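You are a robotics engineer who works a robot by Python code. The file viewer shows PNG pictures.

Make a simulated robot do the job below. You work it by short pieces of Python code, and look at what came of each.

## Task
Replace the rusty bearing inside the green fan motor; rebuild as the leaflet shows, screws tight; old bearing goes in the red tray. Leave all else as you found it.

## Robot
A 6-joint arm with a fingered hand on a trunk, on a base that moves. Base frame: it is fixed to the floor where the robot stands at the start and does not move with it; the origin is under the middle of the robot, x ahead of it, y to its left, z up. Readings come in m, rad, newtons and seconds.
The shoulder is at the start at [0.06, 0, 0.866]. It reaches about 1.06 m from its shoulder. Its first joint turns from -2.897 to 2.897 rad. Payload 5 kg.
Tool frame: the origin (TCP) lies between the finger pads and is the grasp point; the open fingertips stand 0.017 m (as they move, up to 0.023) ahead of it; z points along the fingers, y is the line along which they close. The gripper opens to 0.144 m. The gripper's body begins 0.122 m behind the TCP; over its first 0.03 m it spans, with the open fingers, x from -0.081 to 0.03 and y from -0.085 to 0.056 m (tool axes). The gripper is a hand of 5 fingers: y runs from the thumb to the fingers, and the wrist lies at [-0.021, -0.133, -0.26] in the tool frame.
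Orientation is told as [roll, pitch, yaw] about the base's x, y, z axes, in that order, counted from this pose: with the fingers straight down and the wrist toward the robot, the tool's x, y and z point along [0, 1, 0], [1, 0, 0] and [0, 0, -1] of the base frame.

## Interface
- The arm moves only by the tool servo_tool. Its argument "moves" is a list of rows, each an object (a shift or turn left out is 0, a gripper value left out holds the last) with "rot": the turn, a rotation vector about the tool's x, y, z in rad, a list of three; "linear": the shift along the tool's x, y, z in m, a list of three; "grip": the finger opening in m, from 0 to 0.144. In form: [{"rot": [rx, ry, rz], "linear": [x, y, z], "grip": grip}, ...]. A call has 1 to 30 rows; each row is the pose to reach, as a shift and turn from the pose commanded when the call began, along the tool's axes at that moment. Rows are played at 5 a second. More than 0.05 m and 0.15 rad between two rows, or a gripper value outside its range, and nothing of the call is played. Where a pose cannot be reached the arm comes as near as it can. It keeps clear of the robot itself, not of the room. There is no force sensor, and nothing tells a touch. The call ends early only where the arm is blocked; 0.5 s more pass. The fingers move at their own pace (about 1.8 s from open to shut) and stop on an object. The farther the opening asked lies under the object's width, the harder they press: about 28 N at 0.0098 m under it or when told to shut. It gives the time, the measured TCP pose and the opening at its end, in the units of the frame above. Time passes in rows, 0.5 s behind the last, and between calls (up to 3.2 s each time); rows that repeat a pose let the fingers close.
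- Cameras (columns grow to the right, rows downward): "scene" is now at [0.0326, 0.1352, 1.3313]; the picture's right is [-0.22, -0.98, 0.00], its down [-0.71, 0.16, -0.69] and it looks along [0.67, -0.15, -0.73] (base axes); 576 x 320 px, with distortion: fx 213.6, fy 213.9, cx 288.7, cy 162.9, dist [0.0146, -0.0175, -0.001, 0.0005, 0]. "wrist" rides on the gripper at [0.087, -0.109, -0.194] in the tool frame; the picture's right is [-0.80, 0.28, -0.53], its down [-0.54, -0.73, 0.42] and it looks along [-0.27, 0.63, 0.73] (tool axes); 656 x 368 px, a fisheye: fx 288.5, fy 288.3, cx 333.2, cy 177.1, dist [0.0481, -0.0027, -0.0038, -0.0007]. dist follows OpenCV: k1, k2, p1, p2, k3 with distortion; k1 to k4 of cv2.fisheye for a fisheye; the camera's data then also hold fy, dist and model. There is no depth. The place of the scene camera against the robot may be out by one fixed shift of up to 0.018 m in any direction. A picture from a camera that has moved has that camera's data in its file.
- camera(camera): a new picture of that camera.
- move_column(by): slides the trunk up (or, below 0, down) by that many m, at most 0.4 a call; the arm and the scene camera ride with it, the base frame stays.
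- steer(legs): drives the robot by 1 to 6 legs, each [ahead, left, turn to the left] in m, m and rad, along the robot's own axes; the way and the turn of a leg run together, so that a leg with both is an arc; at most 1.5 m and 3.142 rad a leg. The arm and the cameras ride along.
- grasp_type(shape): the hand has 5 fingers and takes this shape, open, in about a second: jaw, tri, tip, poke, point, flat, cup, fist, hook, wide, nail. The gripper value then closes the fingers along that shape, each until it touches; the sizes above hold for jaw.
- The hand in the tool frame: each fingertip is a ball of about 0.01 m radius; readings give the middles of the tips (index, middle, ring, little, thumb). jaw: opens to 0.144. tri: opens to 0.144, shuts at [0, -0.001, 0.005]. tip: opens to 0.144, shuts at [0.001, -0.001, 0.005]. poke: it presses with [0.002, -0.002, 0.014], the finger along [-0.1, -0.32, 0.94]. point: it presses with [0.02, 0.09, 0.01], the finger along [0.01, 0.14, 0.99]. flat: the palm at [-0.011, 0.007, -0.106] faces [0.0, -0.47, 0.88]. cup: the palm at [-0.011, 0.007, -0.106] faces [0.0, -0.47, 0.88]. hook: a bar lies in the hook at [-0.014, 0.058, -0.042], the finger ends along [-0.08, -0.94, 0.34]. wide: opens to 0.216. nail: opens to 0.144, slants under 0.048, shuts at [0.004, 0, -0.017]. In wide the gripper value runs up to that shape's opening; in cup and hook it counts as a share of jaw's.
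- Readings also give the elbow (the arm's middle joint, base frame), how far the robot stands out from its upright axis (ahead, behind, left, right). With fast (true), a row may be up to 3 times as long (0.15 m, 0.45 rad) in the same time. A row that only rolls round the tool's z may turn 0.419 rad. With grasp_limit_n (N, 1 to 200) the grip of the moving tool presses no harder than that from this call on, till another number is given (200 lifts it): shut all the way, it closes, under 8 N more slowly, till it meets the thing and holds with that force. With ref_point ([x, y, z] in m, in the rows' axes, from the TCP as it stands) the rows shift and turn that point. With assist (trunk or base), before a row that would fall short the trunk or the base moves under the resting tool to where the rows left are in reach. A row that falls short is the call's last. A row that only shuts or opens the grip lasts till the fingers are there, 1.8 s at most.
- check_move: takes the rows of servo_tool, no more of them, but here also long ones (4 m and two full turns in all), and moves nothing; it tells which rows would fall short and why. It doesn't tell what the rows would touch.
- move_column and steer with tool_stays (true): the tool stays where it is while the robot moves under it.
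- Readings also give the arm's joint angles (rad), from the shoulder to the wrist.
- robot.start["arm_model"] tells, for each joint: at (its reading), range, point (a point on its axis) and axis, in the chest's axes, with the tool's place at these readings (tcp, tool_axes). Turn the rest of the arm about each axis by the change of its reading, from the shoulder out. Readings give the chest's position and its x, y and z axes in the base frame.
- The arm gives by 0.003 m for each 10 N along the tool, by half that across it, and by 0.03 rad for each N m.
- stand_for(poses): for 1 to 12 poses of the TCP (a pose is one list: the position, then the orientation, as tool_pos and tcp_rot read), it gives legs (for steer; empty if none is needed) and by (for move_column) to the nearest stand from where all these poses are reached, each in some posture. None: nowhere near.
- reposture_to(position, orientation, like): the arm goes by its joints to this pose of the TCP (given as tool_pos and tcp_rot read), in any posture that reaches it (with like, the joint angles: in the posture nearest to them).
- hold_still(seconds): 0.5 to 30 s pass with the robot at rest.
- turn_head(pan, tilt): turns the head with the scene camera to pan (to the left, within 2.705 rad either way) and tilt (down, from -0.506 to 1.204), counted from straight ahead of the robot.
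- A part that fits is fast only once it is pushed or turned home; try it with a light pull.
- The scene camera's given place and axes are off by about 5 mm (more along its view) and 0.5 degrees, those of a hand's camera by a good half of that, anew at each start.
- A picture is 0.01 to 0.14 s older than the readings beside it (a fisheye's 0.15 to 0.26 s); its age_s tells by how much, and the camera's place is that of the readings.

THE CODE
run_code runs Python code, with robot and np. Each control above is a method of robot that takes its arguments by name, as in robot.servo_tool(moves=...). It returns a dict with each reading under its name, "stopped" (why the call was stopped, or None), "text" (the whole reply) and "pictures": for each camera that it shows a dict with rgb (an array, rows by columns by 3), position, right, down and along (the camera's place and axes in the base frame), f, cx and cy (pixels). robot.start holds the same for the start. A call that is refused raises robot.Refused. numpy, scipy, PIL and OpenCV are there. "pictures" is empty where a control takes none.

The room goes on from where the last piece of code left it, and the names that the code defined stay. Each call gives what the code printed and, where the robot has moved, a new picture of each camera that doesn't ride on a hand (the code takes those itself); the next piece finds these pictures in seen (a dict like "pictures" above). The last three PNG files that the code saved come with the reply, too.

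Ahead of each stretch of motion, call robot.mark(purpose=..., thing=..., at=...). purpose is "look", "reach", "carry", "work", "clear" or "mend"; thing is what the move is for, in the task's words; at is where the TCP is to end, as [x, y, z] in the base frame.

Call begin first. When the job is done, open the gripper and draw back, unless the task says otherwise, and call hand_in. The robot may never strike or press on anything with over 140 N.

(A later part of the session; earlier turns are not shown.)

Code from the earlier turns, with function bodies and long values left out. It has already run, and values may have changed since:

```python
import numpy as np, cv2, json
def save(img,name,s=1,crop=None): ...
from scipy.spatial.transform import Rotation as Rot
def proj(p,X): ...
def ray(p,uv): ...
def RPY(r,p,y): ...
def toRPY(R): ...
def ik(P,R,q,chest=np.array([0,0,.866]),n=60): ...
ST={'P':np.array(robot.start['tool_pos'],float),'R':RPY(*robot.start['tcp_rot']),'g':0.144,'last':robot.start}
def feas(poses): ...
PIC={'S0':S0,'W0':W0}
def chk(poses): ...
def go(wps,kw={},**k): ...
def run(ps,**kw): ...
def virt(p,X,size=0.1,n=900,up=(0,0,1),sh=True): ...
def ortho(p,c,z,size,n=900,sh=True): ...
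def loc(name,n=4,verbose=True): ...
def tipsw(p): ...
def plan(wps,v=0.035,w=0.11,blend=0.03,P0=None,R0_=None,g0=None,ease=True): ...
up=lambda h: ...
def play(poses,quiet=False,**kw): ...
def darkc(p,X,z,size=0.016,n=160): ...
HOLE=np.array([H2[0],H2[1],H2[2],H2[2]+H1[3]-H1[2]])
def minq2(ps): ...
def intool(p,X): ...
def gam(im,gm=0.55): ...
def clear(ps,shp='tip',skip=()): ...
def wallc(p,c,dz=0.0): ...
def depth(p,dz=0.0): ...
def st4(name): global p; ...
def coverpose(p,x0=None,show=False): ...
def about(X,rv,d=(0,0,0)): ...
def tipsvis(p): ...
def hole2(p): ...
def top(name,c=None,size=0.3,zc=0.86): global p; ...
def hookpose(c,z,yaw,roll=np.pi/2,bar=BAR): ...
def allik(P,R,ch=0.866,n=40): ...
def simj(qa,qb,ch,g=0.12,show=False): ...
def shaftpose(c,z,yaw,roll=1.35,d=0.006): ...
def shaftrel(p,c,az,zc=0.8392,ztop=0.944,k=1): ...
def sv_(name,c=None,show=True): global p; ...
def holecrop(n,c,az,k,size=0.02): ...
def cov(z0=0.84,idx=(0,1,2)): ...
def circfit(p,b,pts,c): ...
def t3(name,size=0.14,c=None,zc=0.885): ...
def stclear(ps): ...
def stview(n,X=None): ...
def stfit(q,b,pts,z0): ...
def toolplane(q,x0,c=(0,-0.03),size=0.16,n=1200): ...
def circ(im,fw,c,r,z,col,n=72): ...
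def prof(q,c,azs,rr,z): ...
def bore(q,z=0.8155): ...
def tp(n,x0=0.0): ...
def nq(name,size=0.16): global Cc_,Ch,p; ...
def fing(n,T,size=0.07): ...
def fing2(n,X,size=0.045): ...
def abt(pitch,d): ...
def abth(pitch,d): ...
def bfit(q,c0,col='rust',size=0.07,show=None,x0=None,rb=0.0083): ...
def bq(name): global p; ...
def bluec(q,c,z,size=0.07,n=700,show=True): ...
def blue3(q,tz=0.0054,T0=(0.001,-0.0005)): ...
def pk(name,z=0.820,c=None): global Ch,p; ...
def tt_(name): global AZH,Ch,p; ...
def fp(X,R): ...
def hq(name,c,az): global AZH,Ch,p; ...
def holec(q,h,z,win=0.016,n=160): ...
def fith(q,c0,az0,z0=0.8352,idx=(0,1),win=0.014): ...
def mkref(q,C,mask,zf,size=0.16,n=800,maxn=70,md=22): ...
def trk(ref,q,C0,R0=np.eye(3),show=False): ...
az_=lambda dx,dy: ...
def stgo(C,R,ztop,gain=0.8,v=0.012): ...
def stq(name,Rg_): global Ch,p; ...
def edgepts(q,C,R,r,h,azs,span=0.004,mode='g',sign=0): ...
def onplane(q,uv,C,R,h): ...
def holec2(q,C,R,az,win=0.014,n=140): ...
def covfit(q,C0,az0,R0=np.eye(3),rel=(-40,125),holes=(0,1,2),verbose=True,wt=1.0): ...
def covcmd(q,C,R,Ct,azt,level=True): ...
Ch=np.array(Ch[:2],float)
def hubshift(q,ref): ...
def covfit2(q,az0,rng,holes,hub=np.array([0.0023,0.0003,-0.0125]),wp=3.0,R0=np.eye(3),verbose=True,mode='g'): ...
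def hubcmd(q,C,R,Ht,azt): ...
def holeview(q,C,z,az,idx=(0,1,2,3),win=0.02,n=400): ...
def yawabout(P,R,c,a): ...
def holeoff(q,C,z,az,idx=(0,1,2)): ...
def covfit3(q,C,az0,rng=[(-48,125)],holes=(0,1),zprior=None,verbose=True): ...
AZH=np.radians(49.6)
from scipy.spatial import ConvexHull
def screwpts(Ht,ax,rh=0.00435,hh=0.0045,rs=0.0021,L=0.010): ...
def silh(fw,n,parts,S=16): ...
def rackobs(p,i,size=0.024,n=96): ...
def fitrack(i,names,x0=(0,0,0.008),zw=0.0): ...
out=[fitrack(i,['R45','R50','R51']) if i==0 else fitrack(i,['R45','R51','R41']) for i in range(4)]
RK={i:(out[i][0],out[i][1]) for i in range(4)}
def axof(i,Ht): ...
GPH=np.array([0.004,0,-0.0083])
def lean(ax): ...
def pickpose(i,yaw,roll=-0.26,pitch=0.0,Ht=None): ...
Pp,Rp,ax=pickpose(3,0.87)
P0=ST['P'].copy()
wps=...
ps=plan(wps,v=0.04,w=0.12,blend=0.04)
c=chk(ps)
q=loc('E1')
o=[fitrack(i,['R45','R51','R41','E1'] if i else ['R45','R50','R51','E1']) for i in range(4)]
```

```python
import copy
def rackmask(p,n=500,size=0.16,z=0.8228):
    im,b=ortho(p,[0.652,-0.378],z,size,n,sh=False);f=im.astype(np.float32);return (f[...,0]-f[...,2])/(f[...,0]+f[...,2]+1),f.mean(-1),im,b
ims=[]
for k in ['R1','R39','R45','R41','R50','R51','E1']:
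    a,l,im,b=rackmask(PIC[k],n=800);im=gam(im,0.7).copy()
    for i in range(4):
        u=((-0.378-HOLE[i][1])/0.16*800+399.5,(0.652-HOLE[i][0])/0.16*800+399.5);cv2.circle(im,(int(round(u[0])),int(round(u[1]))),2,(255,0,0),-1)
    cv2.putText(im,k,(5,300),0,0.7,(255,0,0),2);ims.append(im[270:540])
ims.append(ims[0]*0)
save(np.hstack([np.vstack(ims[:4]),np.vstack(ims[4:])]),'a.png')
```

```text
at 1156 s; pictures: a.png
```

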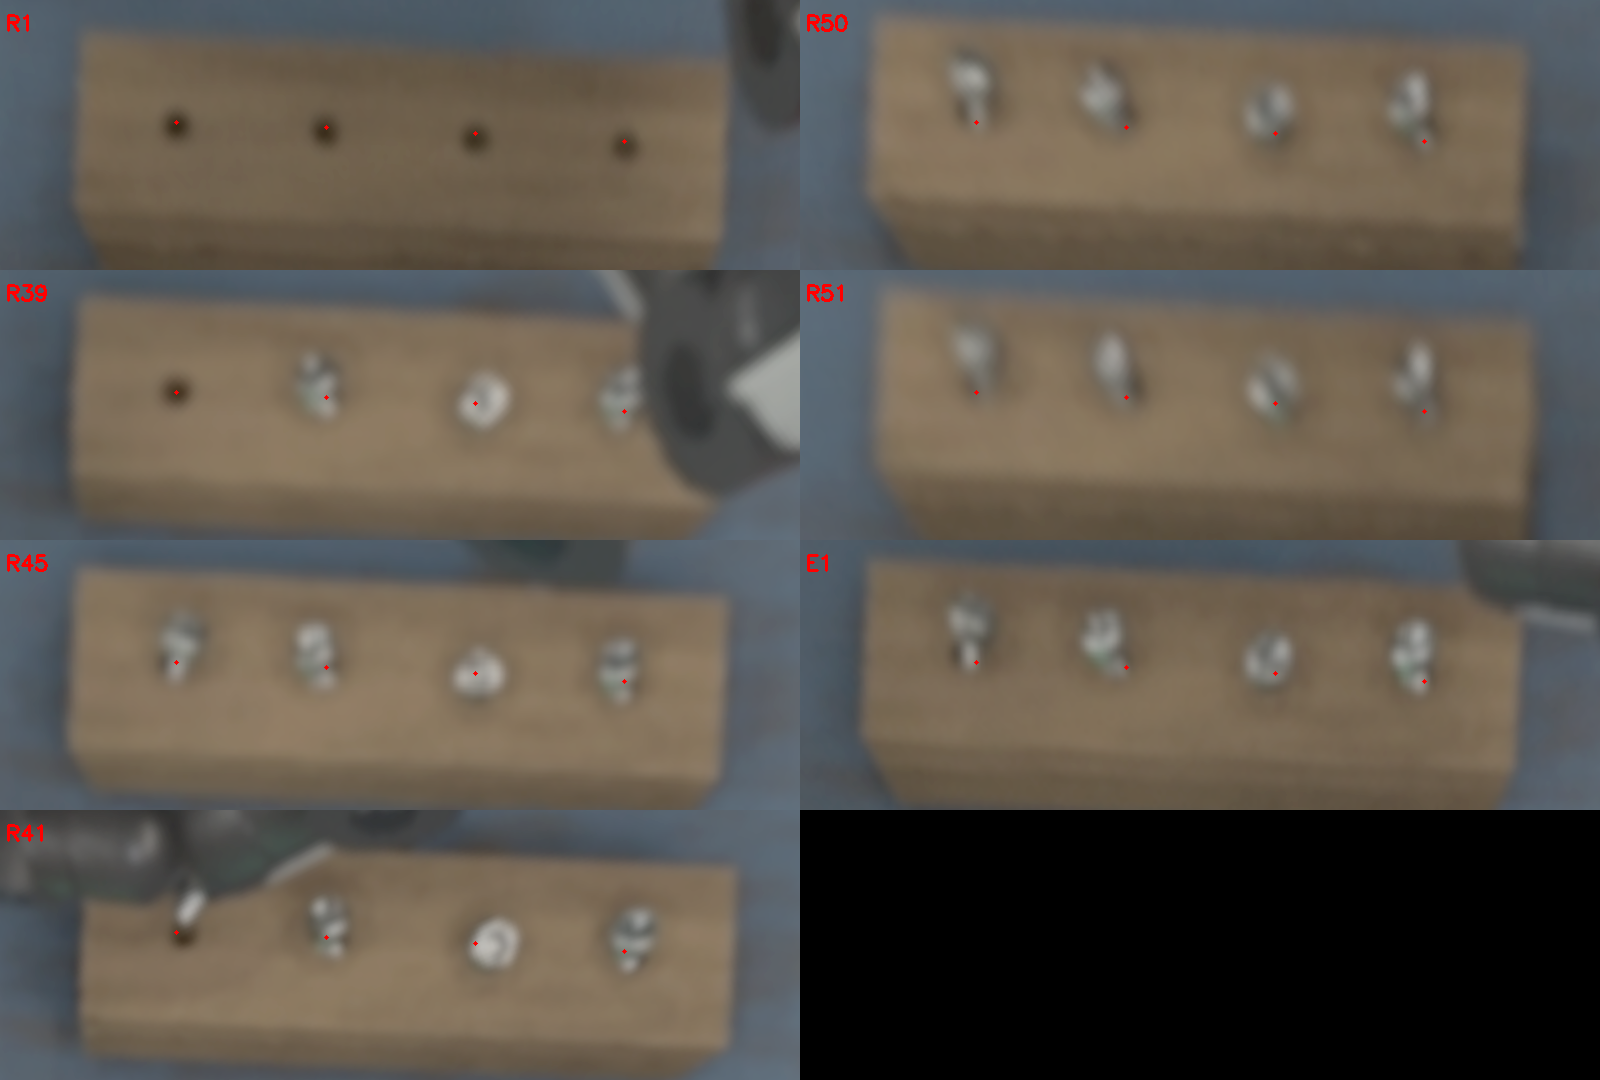

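```python
def rackedges(p,ys=(-0.322,-0.347,-0.378),xs=(0.642,0.648,0.654)):
    f=p['rgb'].astype(np.float32);F=(f[...,0]-f[...,2]);t=np.linspace(-0.005,0.005,101)
    def edge(c,d):
        e=np.array([-d[1],d[0],0]);pr=0
        for k in np.linspace(-0.002,0.002,5):
            uv=proj(p,c+k*e+np.outer(t,d)).astype(np.float32);pr=pr+cv2.remap(F,uv[:,0][None],uv[:,1][None],cv2.INTER_CUBIC)[0]
        g=np.maximum(-np.gradient(cv2.GaussianBlur(pr[None],(0,0),3)[0]),0);w=np.maximum(g-0.5*g.max(),0);return (w*t).sum()/w.sum()
    ex=[edge(np.array([0.6715+0.044*(y+0.33),y,0.8228]),np.array([1.,0,0])) for y in ys];ey=[edge(np.array([x,-0.313-0.044*(x-0.65),0.8228]),np.array([0,1.,0])) for x in xs]
    return np.array(ex),np.array(ey)
for k in ['R1','R39','R45','R41','R50','R51','E1']:
    ex,ey=rackedges(PIC[k]);print(k,np.round(ex*1000,1),np.round(ey*1000,1),np.round(PIC[k]['position'],3))
p=PIC['R1'];print([np.round((darkc(p,HOLE[i],0.8228)-HOLE[i])*1000,1) for i in range(4)])
print(np.round((darkc(PIC['R39'],HOLE[0],0.8228)-HOLE[0])*1000,1))
```

```text
R1 [-0.6 -0.6 -0.9] [-0.4 -0.3 -0.5] [ 0.463 -0.395  1.017]
R39 [0.7 0.6 0.5] [0.3 0.4 0.5] [ 0.503 -0.337  1.117]
R45 [0.1 0.4 0. ] [0.9 0.7 0.8] [ 0.519 -0.371  1.098]
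R41 [-3.2 -4.5  0.2] [-1.2 -1.3 -1.3] [ 0.551 -0.327  1.044]
R50 [2.5 2.4 2.4] [0.9 1.  1.2] [ 0.44  -0.442  1.068]
R51 [1.8 1.6 1.3] [-0.6 -0.3 -0.5] [ 0.417 -0.46   1.074]
E1 [1.9 1.9 2. ] [2.3 2.3 2.5] [ 0.502 -0.39   1.029]
[array([-0.9, -0.2,  0. ]), array([-0.8,  0.1,  0. ]), array([-1., -0.,  0.]), array([-1. , -0.1,  0. ])]
[ 0. -0.  0.]
at 1156 s; pictures: none, as the robot has not moved
```

```python
def regrack(k,ys=None,xs=None):
    p=PIC[k];kw={}
    if ys is not None: kw['ys']=ys
    if xs is not None: kw['xs']=xs
    ex,ey=rackedges(p,**kw);d=np.array([np.median(ex)-0.0004,np.median(ey)-0.0,0])
    p2=dict(p);p2['position']=np.array(p['position'])-d;p2['pose']=(p['pose'][0]-d,p['pose'][1]);p2['dreg']=d;PIC[k+'r']=p2;return d
for k in ['R39','R45','R50','R51','E1']: print(k,np.round(regrack(k)*1000,1))
print(regrack('R41',ys=(-0.378,-0.40,-0.41),xs=(0.642,0.645)))
o=[fitrack(i,['R45r','R50r','R51r','R41r','E1r'] if i else ['R45r','R50r','R51r','R45r','E1r']) for i in range(4)]
save(np.vstack([x[2] for x in o])[:,1152:],'b.png')
```

```text
R39 [0.2 0.4 0. ]
R45 [-0.3  0.8  0. ]
R50 [2. 1. 0.]
R51 [ 1.2 -0.5  0. ]
E1 [1.5 2.3 0. ]
[-0.0002 -0.0012  0.    ]
0 head top [ 0.6546 -0.3374  0.8327] off [ 1.1 -4.1  9.9] axis [-0.08  0.32 -0.94] cost 217.3
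1 head top [ 0.653  -0.3614  0.8303] off [0.4 1.8 7.5] axis [-0.04 -0.19 -0.98] cost 318.0
2 head top [ 0.6479 -0.3943  0.8305] off [-3.3 -1.2  7.7] axis [ 0.32  0.11 -0.94] cost 188.4
3 head top [ 0.6505 -0.4213  0.8305] off [0.8 1.6 7.7] axis [-0.09 -0.16 -0.98] cost 281.6
at 1156 s; pictures: b.png
```

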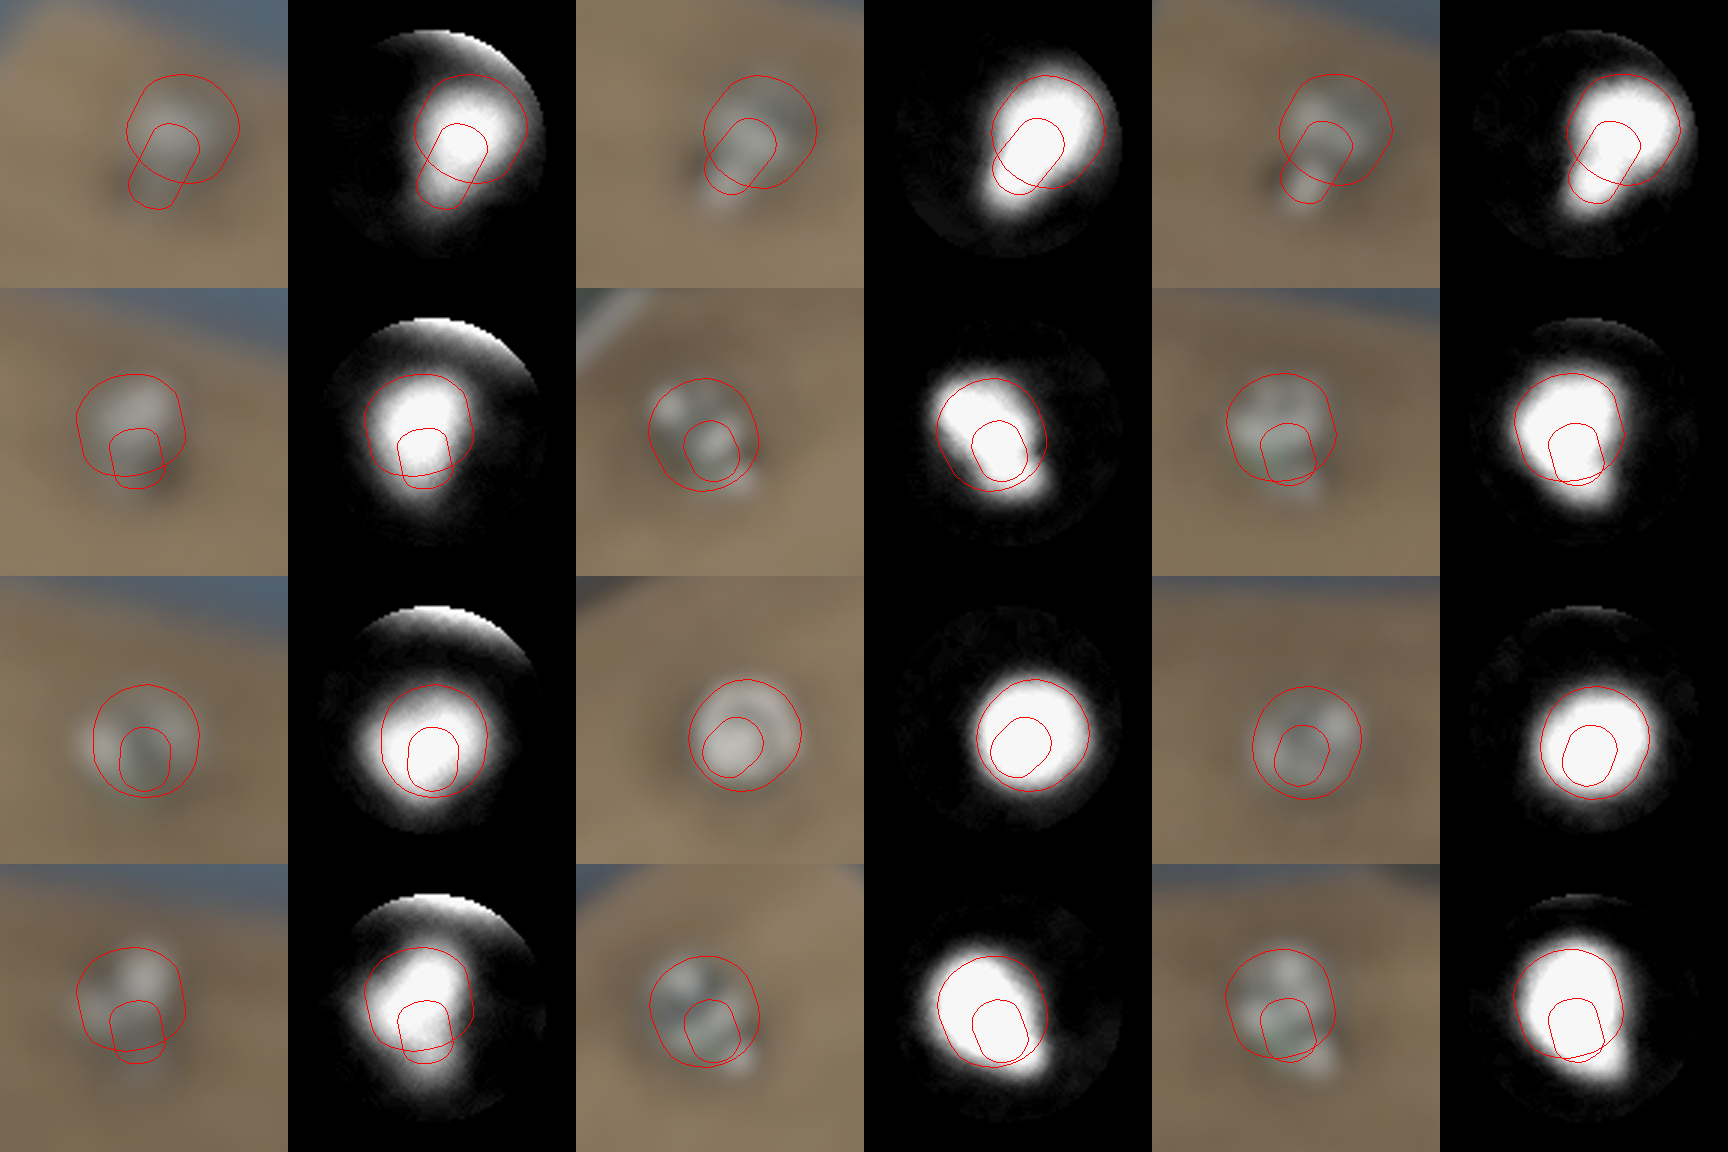

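```python
RK={i:(o[i][0],o[i][1]) for i in range(4)};RK[0]=(np.array([0.6555,-0.337,0.8318]),o[0][1])
def axof(i,Ht):
    a=HOLE[i]+np.r_[0,0,-0.0025]-Ht;return a/np.linalg.norm(a)
def gocorr(qr,P,R):
    """command that brings the tool to the true pose P,R, by the offset seen in picture qr"""
    return P+(qr['cmd'][0]-qr['pose'][0]),R
def headcheck(k,i,size=0.05,n=750):
    p=PIC[k];X=p['pose'][0]+p['pose'][1]@GPH;im,b,fw=virt(p,X,size,n,up=-p['pose'][1][:,2]);im=gam(im,0.6).copy()
    axt=p['pose'][1].T@axof(i,RK[i][0]);ax=p['pose'][1]@axt;hd,sh=screwpts(X-ax*0.00225,ax,L=0.004)
    for P in (hd,sh):
        u=fw(P);cv2.polylines(im,[np.round(u[ConvexHull(u).vertices]).astype(np.int32)],True,(255,0,0),1)
    for t in tipsw(p)[[0,4]]:
        u=fw(t)[0];cv2.circle(im,(int(u[0]),int(u[1])),3,(255,255,0),-1)
    print('model head centre in tool',np.round(intool(p,RK[i][0]+ax*0.00225)*1000,1),'axis',np.round(axt,2))
    return im
Pp,Rp,ax=pickpose(3,0.87);Pc,Rc_=gocorr(PIC['E1r'],Pp,Rp);print(Pc,toRPY(Rp))
r=go([(Pc-ax*0.014,Rp,None,0.012),(Pc,Rp,None,0.007)],blend=0.005)
q=loc('E2');print(regrack('E2'),np.round(q['tips'][[0,4]]*1000,1));save(headcheck('E2r',3),'a.png')
```

```text
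[ 0.6553 -0.4236  0.8212] [-0.298   0.1717  0.8667]
t 1157.8 pos [0.6545, -0.4233, 0.8221] rot [-0.295, 0.173, 0.861] w 0.0214 | err mm [-0.8  0.3  0.9] mrad [ 1.  3. -6.] stopped None
E2 2 pose [ 0.6545 -0.4233  0.8218] [-0.2946  0.1724  0.8617] vs cmd [-0.8  0.4  0.6] [ 1.6  3.  -5.6]
[-0.0016  0.001   0.    ] [[  4.1  20.3 -15.6]
 [  2.9 -22.  -18.1]]
model head centre in tool [ 4.  -2.8 -7.6] axis [0.25 0.   0.97]
at 1158 s; pictures: scene, a.png
```

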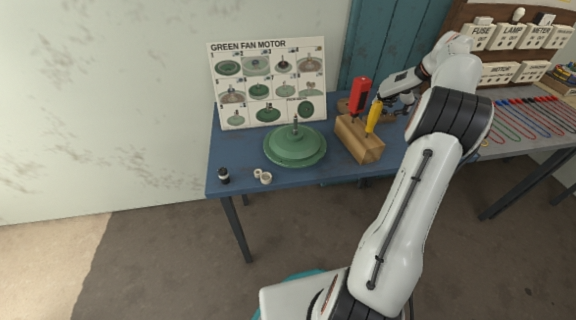

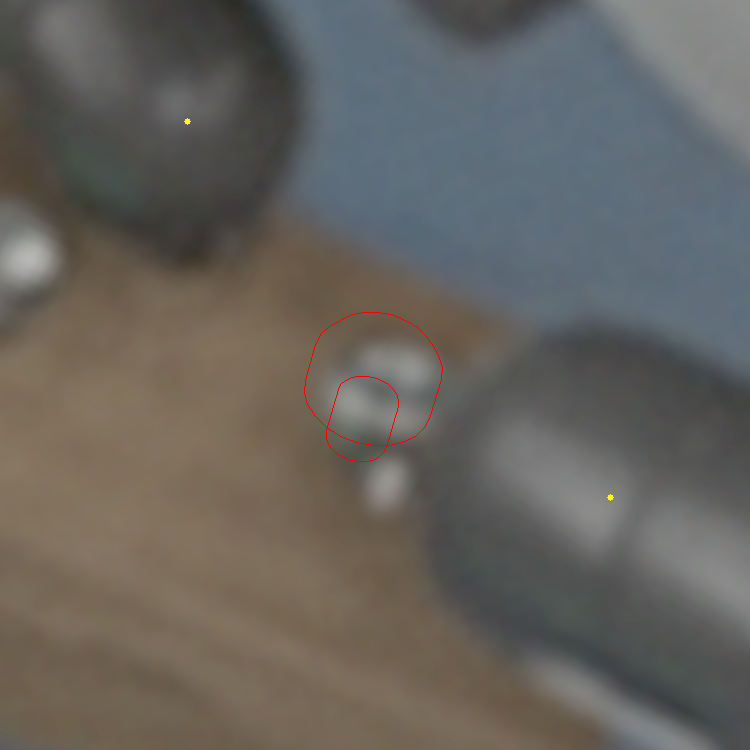

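```python
def toolpx(k,px,z,size=0.05,n=750):
    p=PIC[k];P,Rt=p['pose'];X=P+Rt@GPH;im,back,fwd=virt(p,X,size,n,up=-Rt[:,2])
    o=Rt.T@(p['position']-P);d=Rt.T@ray(p,back(*px))[0];return o+d*(z-o[2])/d[2]
for z in (-0.0083,-0.0076,-0.0065): print(np.round(toolpx('E2r',(385,396),z)*1000,1))
for z in (-0.003,-0.002,-0.001): print(np.round(toolpx('E2r',(385,488),z)*1000,1))
print(rackedges(PIC['E2']))
a,l,im,b=rackmask(PIC['E2'],n=800);save(gam(im,0.7),'a.png')
```

```text
[ 4.6 -1.8 -8.3]
[ 4.2 -1.4 -7.6]
[ 3.7 -0.8 -6.5]
[ 6.9 -4.8 -3. ]
[ 6.5 -4.2 -2. ]
[ 6.  -3.7 -1. ]
(array([-0.0011, -0.0012, -0.0013]), array([0.0009, 0.0011, 0.001 ]))
at 1158 s; pictures: a.png
```

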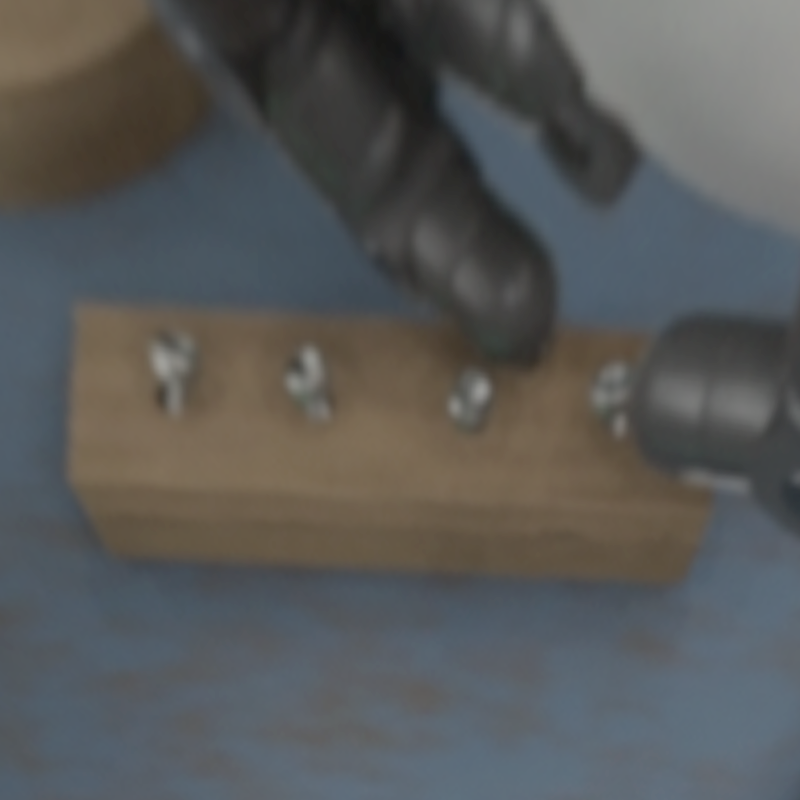

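```python
Pg=ST['P']+ST['R']@np.array([0.0002,-0.0006,0.0005])
r=play([(Pg,ST['R'],0.017),(Pg,ST['R'],0.0),(Pg,ST['R'],0.0),(Pg,ST['R'],0.0)],grasp_limit_n=5)
q=loc('E3');print(np.round(q['tips'][[0,4]]*1000,1));save(headcheck('E3',3),'a.png')
```

```text
t 1160.5 pos [0.6548, -0.4256, 0.8208] rot [-0.297, 0.175, 0.863] w 0.003 | err mm [ 0.  -1.5  0. ] mrad [-2.  3. -4.] stopped None
E3 2 pose [ 0.6556 -0.4262  0.8211] [-0.2968  0.1723  0.8626] vs cmd [ 0.8 -2.1  0.3] [ 0.3  1.3 -4.4]
[[  4.8   9.  -17.3]
 [  3.3 -11.6 -19. ]]
model head centre in tool [ 4.6 -1.2 -8.8] axis [0.26 0.   0.97]
at 1161 s; pictures: scene, a.png
```

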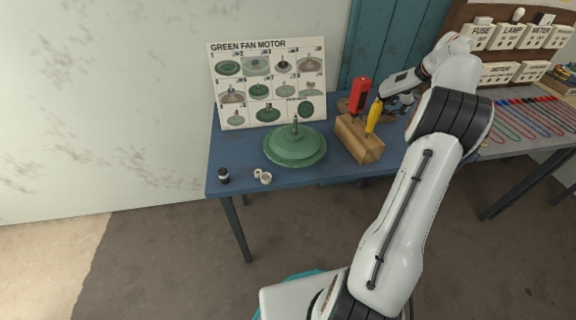

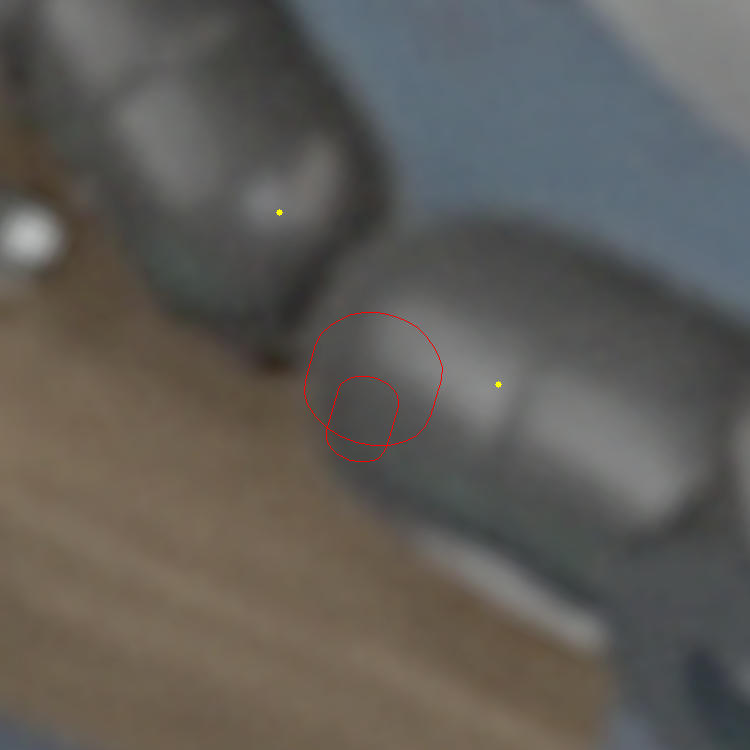

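```python
SH=lambda i,C=None,az=None:np.array([(Ch if C is None else C)[0]+0.097*np.cos((AZH if az is None else az)+i*np.pi/2),(Ch if C is None else C)[1]+0.097*np.sin((AZH if az is None else az)+i*np.pi/2),0.8395])
robot.mark(purpose='carry',thing='screw (to the top cover)',at=[float(v) for v in SH(1)])
P0=ST['P'].copy()
r=play([(P0-ax*d,ST['R'],None) for d in (0.003,0.008,0.015,0.022,0.025)])
q=loc('E4');print(np.round(q['tips'][[0,4]]*1000,1));save(headcheck('E4',3,size=0.07),'a.png')
```

```text
t 1162.0 pos [0.6568, -0.42, 0.8467] rot [-0.295, 0.174, 0.862] w 0.0 | err mm [-0.   0.2  1.3] mrad [ 0.  4. -5.] stopped None
E4 2 pose [ 0.6574 -0.4203  0.8461] [-0.2956  0.1731  0.8626] vs cmd [ 0.6 -0.1  0.6] [ 0.5  2.7 -4.6]
[[  4.9   8.7 -16.3]
 [  3.3  -9.  -18.6]]
model head centre in tool [ 9.7 -2.4 16.3] axis [0.25 0.   0.97]
at 1162 s; pictures: scene, a.png
```

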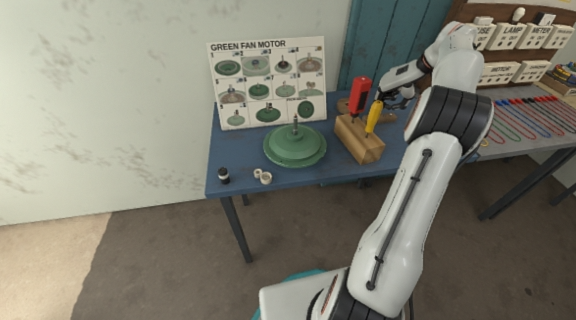

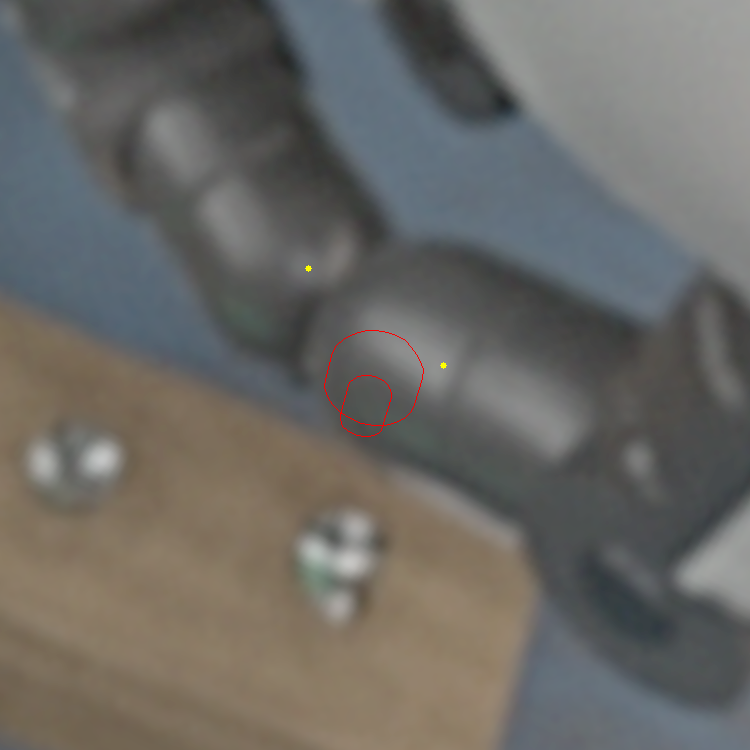

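```python
def racklen(p,xs=(0.640,0.645,0.650)):
    f=p['rgb'].astype(np.float32);F=(f[...,0]-f[...,2]);t=np.linspace(-0.005,0.005,101)
    def edge(c,d):
        e=np.array([-d[1],d[0],0]);pr=0
        for k in np.linspace(-0.002,0.002,5):
            uv=proj(p,c+k*e+np.outer(t,d)).astype(np.float32);pr=pr+cv2.remap(F,uv[:,0][None],uv[:,1][None],cv2.INTER_CUBIC)[0]
        g=np.maximum(-np.gradient(cv2.GaussianBlur(pr[None],(0,0),3)[0]),0);w=np.maximum(g-0.5*g.max(),0);return (w*t).sum()/w.sum()
    return np.array([0.130+edge(np.array([x,-0.313-0.044*(x-0.65),0.8228]),np.array([0,1.,0]))+edge(np.array([x-0.005,-0.443-0.044*(x-0.65),0.8228]),np.array([0,-1.,0])) for x in xs])
for k in ['R1','R2','R45','R41','R42','R43','R50','E1','E4']: print(k,np.round(racklen(PIC[k])*1000,2),round(PIC[k]['position'][2]-0.8228,3))
ims=[]
for k in ['E2','E3','E4']:
    a,l,im,b=rackmask(PIC[k],n=1100);ims.append(gam(im,0.7)[330:750])
save(np.vstack(ims),'a.png')
for k in ['C2','C3','C4','D6','D7','D8','D11','D12','D13','B2','B3']:
    p=PIC[k];print(k,np.round(p['cmd'][0],4),np.round(p['pose'][0],4) if 'pose' in p else '',np.round(toRPY(p['cmd'][1]),2),np.round(p['tips'][[0,4]]*1000,1).tolist())
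```

```text
R1 [129.64 129.89 129.72] 0.195
R2 [131.56 128.35 127.61] 0.153
R45 [130.44 130.51 130.48] 0.276
R41 [130.03 130.26 130.19] 0.221
R42 [130.24 130.36 130.46] 0.215
R43 [130.4  130.23 130.31] 0.209
R50 [130.56 130.67 130.9 ] 0.246
E1 [130.54 130.9  131.  ] 0.206
E4 [130.17 130.39 130.48] 0.198
C2 [ 0.6067 -0.0687  0.844 ] [ 0.6079 -0.0702  0.8452] [ 0.   -0.    0.53] [[4.0, 21.6, -15.8], [2.9, -21.3, -16.4]]
C3 [ 0.6067 -0.0687  0.8328] [ 0.6075 -0.0694  0.8341] [ 0.   -0.    0.53] [[4.1, 21.3, -16.4], [2.9, -21.3, -16.4]]
C4 [ 0.6067 -0.0687  0.8328] [ 0.6076 -0.0697  0.8349] [ 0.   -0.    0.53] [[5.0, 9.9, -15.9], [2.8, -13.1, -17.9]]
D6 [0.6303 0.0641 0.8395] [0.6302 0.0638 0.8409] [-0.26 -0.   -1.04] [[4.0, 21.2, -15.0], [2.9, -21.1, -17.4]]
D7 [0.6303 0.0641 0.8341] [0.6297 0.0635 0.8363] [-0.26 -0.   -1.04] [[4.0, 21.2, -15.0], [2.9, -21.1, -17.4]]
D8 [0.6303 0.0641 0.8591] [0.63   0.0643 0.8603] [-0.26 -0.   -1.04] [[6.2, 7.0, -16.5], [3.7, -10.8, -17.6]]
D11 [0.6308 0.0647 0.8357] [0.6305 0.0643 0.8368] [-0.26 -0.   -1.04] [[5.1, 10.5, -16.1], [3.1, -14.2, -17.6]]
D12 [0.6308 0.0647 0.8377] [0.63   0.0644 0.839 ] [-0.26 -0.   -1.04] [[5.1, 10.5, -16.1], [3.1, -13.2, -17.5]]
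D13 [0.6308 0.0647 0.8577] [0.6305 0.065  0.859 ] [-0.26 -0.   -1.04] [[5.0, 9.5, -15.5], [3.1, -13.2, -17.5]]
B2 [ 0.5387 -0.3396  0.8168] [ 0.5374 -0.3409  0.8174] [ 0.   -0.01  0.35] [[11.8, 22.9, 6.5], [0.1, -29.9, 4.0]]
B3 [ 0.5387 -0.3396  0.8468] [ 0.5392 -0.341   0.8465] [ 0.   -0.01  0.35] [[11.8, 22.9, 6.5], [0.1, -29.9, 4.0]]
at 1162 s; pictures: a.png
```

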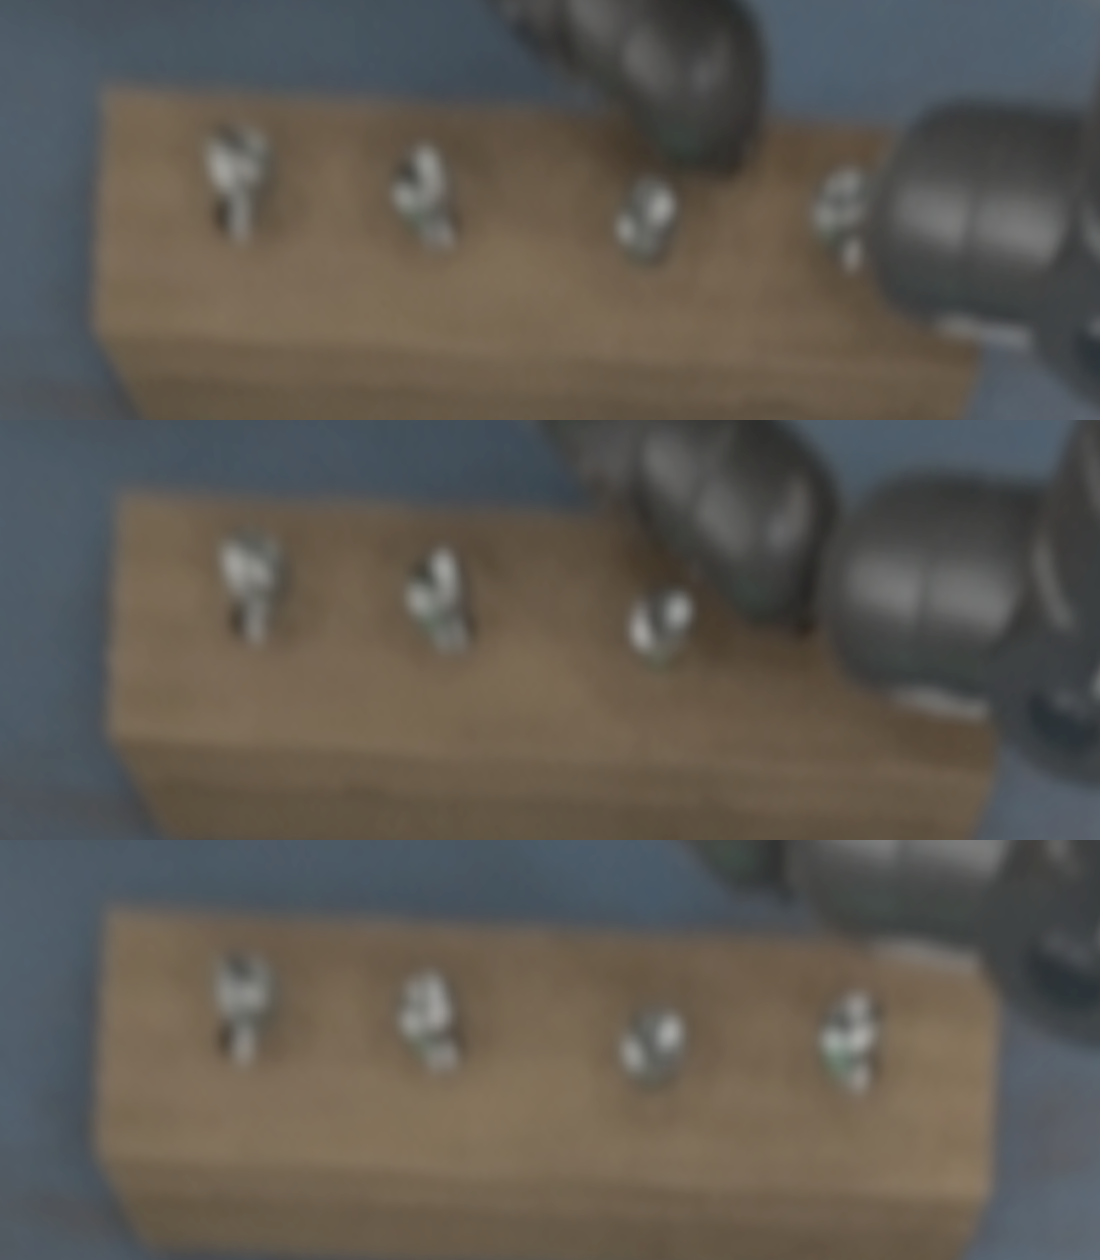

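```python
GPH=np.array([0.004,-0.001,-0.0098])
RK[3]=(np.array([0.6512,-0.4213,0.8301]),None);RK[1]=(np.array([0.6537,-0.3614,0.8301]),None)
print(regrack('E4'))
Pp,Rp,ax=pickpose(3,0.87);print(Pp,toRPY(Rp),Pg)
robot.mark(purpose='mend',thing='screw (in the screw rack)',at=[float(v) for v in Pp])
Pc=Pp+np.array([0.0,0.0008,-0.0006])
r=go([(Pc-ax*0.014,Rp,0.013,0.01),(Pc,Rp,0.013,0.007)],blend=0.005)
q=loc('E5');print(regrack('E5'),np.round(q['tips'][[0,4]]*1000,1));save(headcheck('E5r',3),'a.png')
```

```text
[0.0013 0.0008 0.    ]
[ 0.6551 -0.4264  0.8194] [-0.2452  0.2191  0.8716] [ 0.6548 -0.4241  0.8208]
t 1163.5 pos [0.6545, -0.4237, 0.8221] rot [-0.248, 0.215, 0.873] w 0.0137 | err mm [-0.6  1.9  3.3] mrad [ 1. -5.  2.] stopped None
E5 2 pose [ 0.655  -0.4246  0.8217] [-0.2482  0.2152  0.8725] vs cmd [-0.1  1.   3. ] [ 1.2 -4.7  1.5]
[-0.0005  0.0002  0.    ] [[  4.5  17.2 -17.3]
 [  3.1 -18.  -18. ]]
model head centre in tool [ 3.9 -1.9 -7.1] axis [ 0.26 -0.    0.97]
at 1163 s; pictures: scene, a.png
```

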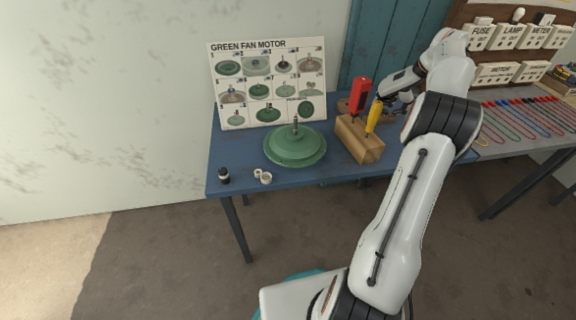

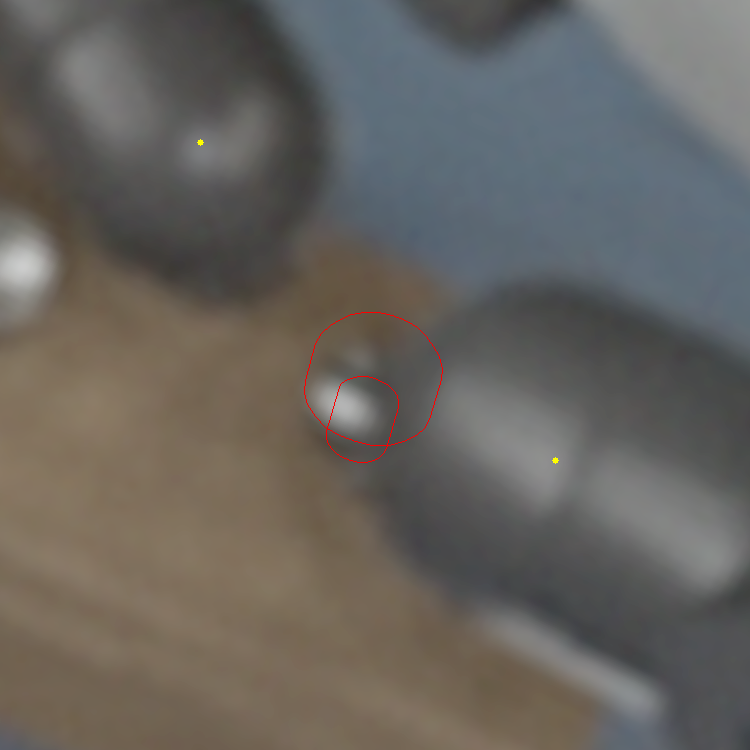

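```python
def pickpose2(i,yaw,rel=-0.26,pitch=-0.04,depth=0.0058,ylean=0.3):
    Ht=RK[i][0];ax=axof(i,Ht);Z=RPY(0,0,yaw);ex,ey=Z[:,0],Z[:,1]
    roll=rel+np.arcsin(ax@ex);R=RPY(roll,pitch,yaw)
    Hc=Ht+ax*0.002;off=Hc-HOLE[i];Hc=Hc-(1-ylean)*(off@ey)*ey
    P=Hc-R@np.array([0.004,-0.0015,-0.0088]);mid=P+R@np.array([0.004,-0.0015,-0.0168]);P=P+R[:,2]*(mid[2]-(Ht[2]+depth))/(-R[2,2])
    return P,R
Pp,Rp=pickpose2(3,0.87);print(Pp,toRPY(Rp))
Pc=Pp+np.array([0.0,0.0005,-0.0004])
r=go([(Pc,Rp,0.013,0.005)],w=0.09)
q=loc('E6');print(regrack('E6'),np.round(q['tips'][[0,4]]*1000,1),np.round(tipsw(q)[[0,4]],4));GPH=np.array([0.004,-0.0015,-0.0088]);save(headcheck('E6r',3),'a.png')
```

```text
[ 0.6559 -0.4251  0.8206] [-0.2453 -0.04    0.87  ]
t 1164.8 pos [0.6554, -0.4246, 0.8207] rot [-0.249, -0.039, 0.871] w 0.0139 | err mm [-0.5 -0.   0.5] mrad [-3. -2.  1.] stopped None
E6 2 pose [ 0.6553 -0.4247  0.82  ] [-0.2485 -0.0404  0.8701] vs cmd [-0.5 -0.2 -0.3] [-1.7 -2.7  0. ]
[-0.0006 -0.0006  0.    ] [[  5.   17.1 -16. ]
 [  3.1 -18.  -18. ]] [[ 0.6593 -0.4064  0.8349]
 [ 0.6376 -0.4342  0.836 ]]
model head centre in tool [ 3.4 -1.  -9.1] axis [ 0.25 -0.25  0.93]
at 1165 s; pictures: scene, a.png
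```

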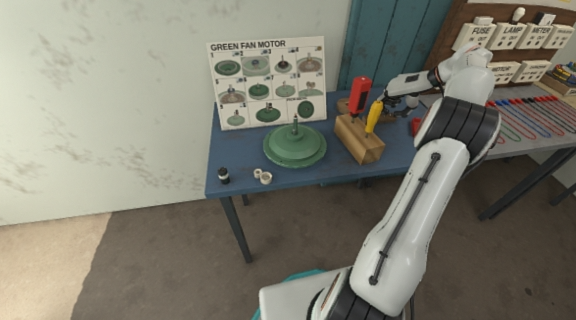

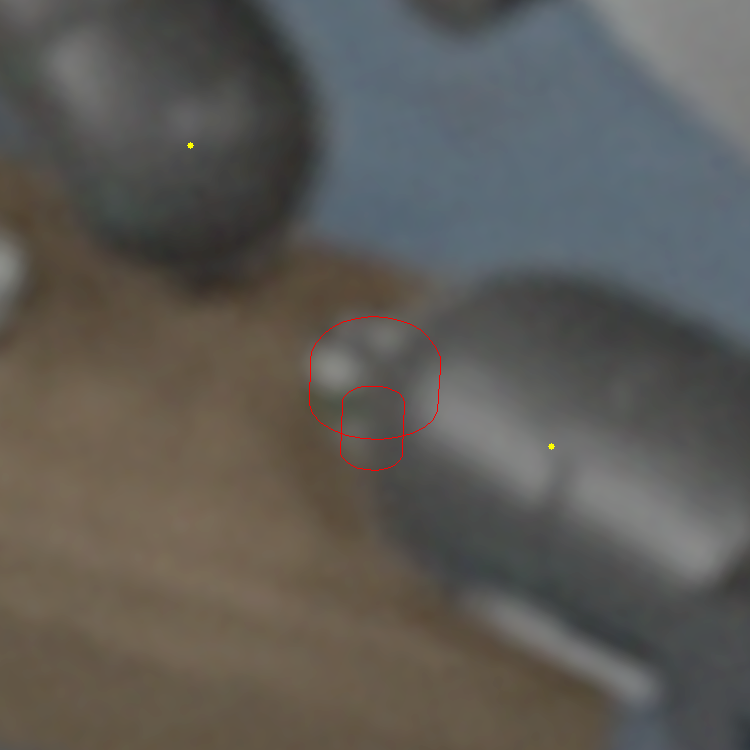

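```python
r=play([(ST['P'],ST['R'],0.0)]*3,grasp_limit_n=5);print(np.round(np.array(r['fingertips'])[[0,4]]*1000,1))
q=loc('E7');a=headcheck('E7',3,size=0.07)
robot.mark(purpose='carry',thing='screw (to the top cover)',at=[float(v) for v in SH(1)])
P0=ST['P'].copy()
r=play([(P0+up(d),ST['R'],None) for d in (0.002,0.006,0.012,0.02,0.025)])
q=loc('E8');print(np.round(q['tips'][[0,4]]*1000,1));save(np.hstack([a,headcheck('E8',3,size=0.07)]),'a.png')
```

```text
t 1166.3 pos [0.6553, -0.4249, 0.8206] rot [-0.249, -0.039, 0.871] w 0.0026 | err mm [-0.6 -0.3  0.4] mrad [-3. -2.  1.] stopped None
[[  5.2  10.8 -16.8]
 [  2.8 -13.2 -18.1]]
E7 2 pose [ 0.6553 -0.425   0.8199] [-0.2484 -0.0402  0.87  ] vs cmd [-0.6 -0.4 -0.4] [-1.8 -2.5 -0.1]
model head centre in tool [ 3.4  0.  -9.2] axis [ 0.25 -0.25  0.93]
t 1167.7 pos [0.6562, -0.4252, 0.8442] rot [-0.249, -0.039, 0.871] w 0.0026 | err mm [ 0.3 -0.6 -1. ] mrad [-3. -2.  1.] stopped None
E8 2 pose [ 0.6563 -0.4253  0.8449] [-0.2488 -0.0403  0.8705] vs cmd [ 0.4 -0.7 -0.3] [-2.  -2.9  0.4]
[[  5.2  10.8 -16.8]
 [  2.8 -13.2 -18.1]]
model head centre in tool [10.5 -1.4 14.8] axis [ 0.25 -0.25  0.93]
at 1168 s; pictures: scene, a.png
```

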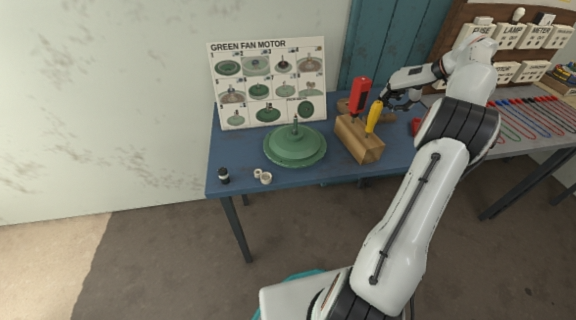

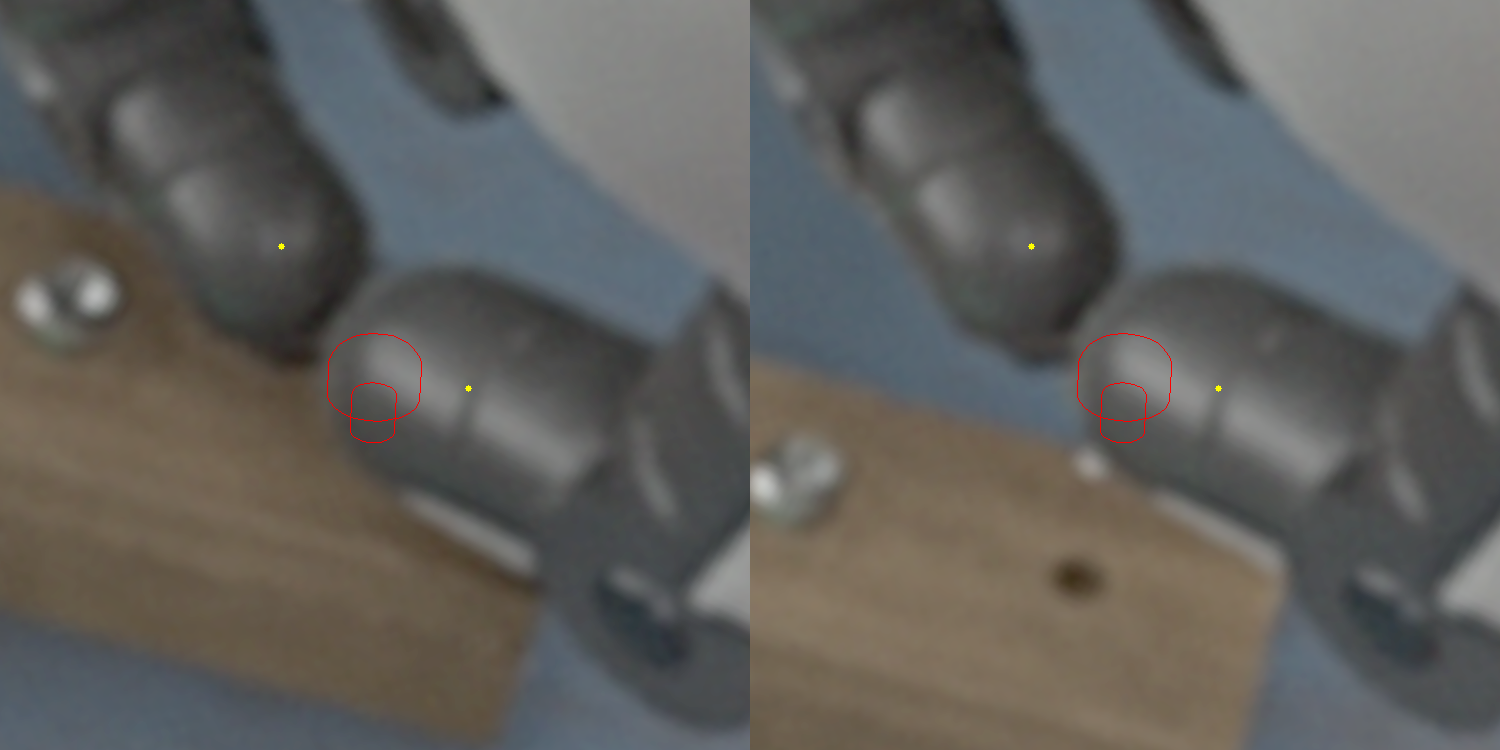

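```python
def tipfrom(k,px,size,n=750,Hc=np.array([0.004,-0.0012,-0.009]),L=0.0112):
    zs=np.linspace(-0.003,0.006,181);a=toolpx(k,px,zs[0],size,n);b=toolpx(k,px,zs[-1],size,n);T=a+(b-a)*np.linspace(0,1,181)[:,None]
    i=np.argmin(abs(np.linalg.norm(T-Hc,axis=1)-L));return T[i],(T[i]-Hc)/L
def closeup(k,size=0.03,n=750,marks=()):
    p=PIC[k];X=p['pose'][0]+p['pose'][1]@GPH;im,b,fw=virt(p,X,size,n,up=-p['pose'][1][:,2]);im=gam(im,0.6).copy()
    for m,c in marks:
        for u in fw(m): cv2.circle(im,(int(round(u[0])),int(round(u[1]))),2,c,-1)
    return im
save(closeup('E8'),'a.png')
T,a=tipfrom('E8',(341,465),0.07);print(np.round(T*1000,1),np.round(a,2))
```

```text
[ 8.7 -2.2  1.2] [ 0.42 -0.09  0.91]
at 1168 s; pictures: a.png
```

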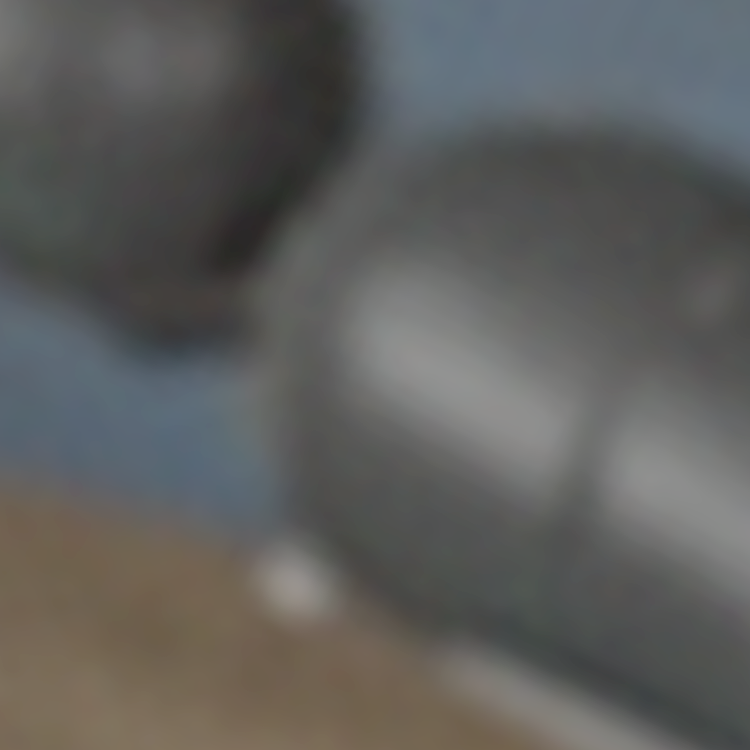

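```python
TS=np.array([0.0085,-0.0021,0.0014]);Ri=RPY(-0.35,-0.06,0.87)
CCV=np.array([0.5533,-0.0006]);AZC=np.radians(50.2)
Hh=SH(1,CCV,AZC);Ph=Hh+up(0.008)-Ri@TS
wps=[((0.665,-0.39,0.93),None),((0.68,-0.25,1.045),None),((0.58,-0.06,1.05),None),((Ph[0]-0.005,Ph[1]+0.004,0.96),Ri),(Ph+up(0.025),Ri,None,0.03),(Ph,Ri,None,0.012)]
ps=plan(wps,v=0.04,w=0.12,blend=0.045);print(len(ps),feas(ps),minq2(ps));clear(ps)
```

```text
24 (np.float64(9.919943061261692e-06), np.float64(0.055314647520462785), np.float64(0.15819988152919107), array([ 0.0287, -0.457 ,  0.    ,  2.3826,  0.4517,  0.6965, -1.6027])) -0.5003697657298974
shaft 35 mm@14 [0, 10, 5]; dome -9 mm@22 [0, -10, 4]; flange -4 mm@23 [0, -10, 4]; table 36 mm@23 [0, -10, 4]; red 21 mm@9 [0, -37, -14]; leaf 35 mm@0 [-21, -133, -260]
at 1168 s; pictures: none, as the robot has not moved
```

```python
q0=np.array(ST['last']['joint angles']);ch=np.array(ST['last']['chest position']);print(ch)
for i,yaw in [(0,-0.70),(1,0.87),(2,-0.70),(3,0.87)]:
    for roll in (-0.35,-0.2):
        o_=[]
        for dz in (0,0.05,0.1):
            R=RPY(roll,-0.06,yaw);oo=[]
            for h in (0,0.04):
                P=SH(i)+up(h)-R@TS;qq,e,s=ik(P,R,np.array([0,-0.3,0,2.0,0,1.0,-0.5]),ch+[0,0,dz]);oo.append(round(float(qq[1]),2))
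            o_.append(oo)
        print(i,roll,o_,round(e,4),np.round(qq,2))
```

```text
[ 0.0002 -0.002   0.8663]
0 -0.35 [[0.27, 0.25], [0.32, 0.28], [0.38, 0.33]] 0.0 [-0.42  0.33  0.    1.74 -1.25  1.41  0.99]
0 -0.2 [[0.17, 0.15], [0.22, 0.18], [0.28, 0.23]] 0.0 [-0.39  0.23  0.    1.85 -1.18  1.22  1.13]
1 -0.35 [[-0.45, -0.48], [-0.38, -0.44], [-0.29, -0.37]] 0.0 [ 0.03 -0.37  0.    2.49  0.73  0.52 -1.83]
1 -0.2 [[-0.35, -0.38], [-0.29, -0.34], [-0.21, -0.28]] 0.0 [ 0.11 -0.28  0.    2.41  0.69  0.72 -1.85]
2 -0.35 [[-0.18, -0.21], [-0.12, -0.17], [-0.04, -0.1]] 0.0 [-0.19 -0.1   0.    2.26 -1.26  1.15  1.02]
2 -0.2 [[-0.27, -0.3], [-0.21, -0.26], [-0.13, -0.2]] 0.0 [-0.12 -0.2   0.    2.34 -1.16  0.97  1.08]
3 -0.35 [[0.05, 0.02], [0.1, 0.06], [0.17, 0.11]] 0.0 [ 0.3   0.11  0.    2.02  0.78  0.73 -2.17]
3 -0.2 [[0.14, 0.11], [0.19, 0.15], [0.25, 0.2]] 0.0 [ 0.33  0.2   0.    1.9   0.63  0.92 -2.07]
at 1168 s; pictures: none, as the robot has not moved
```

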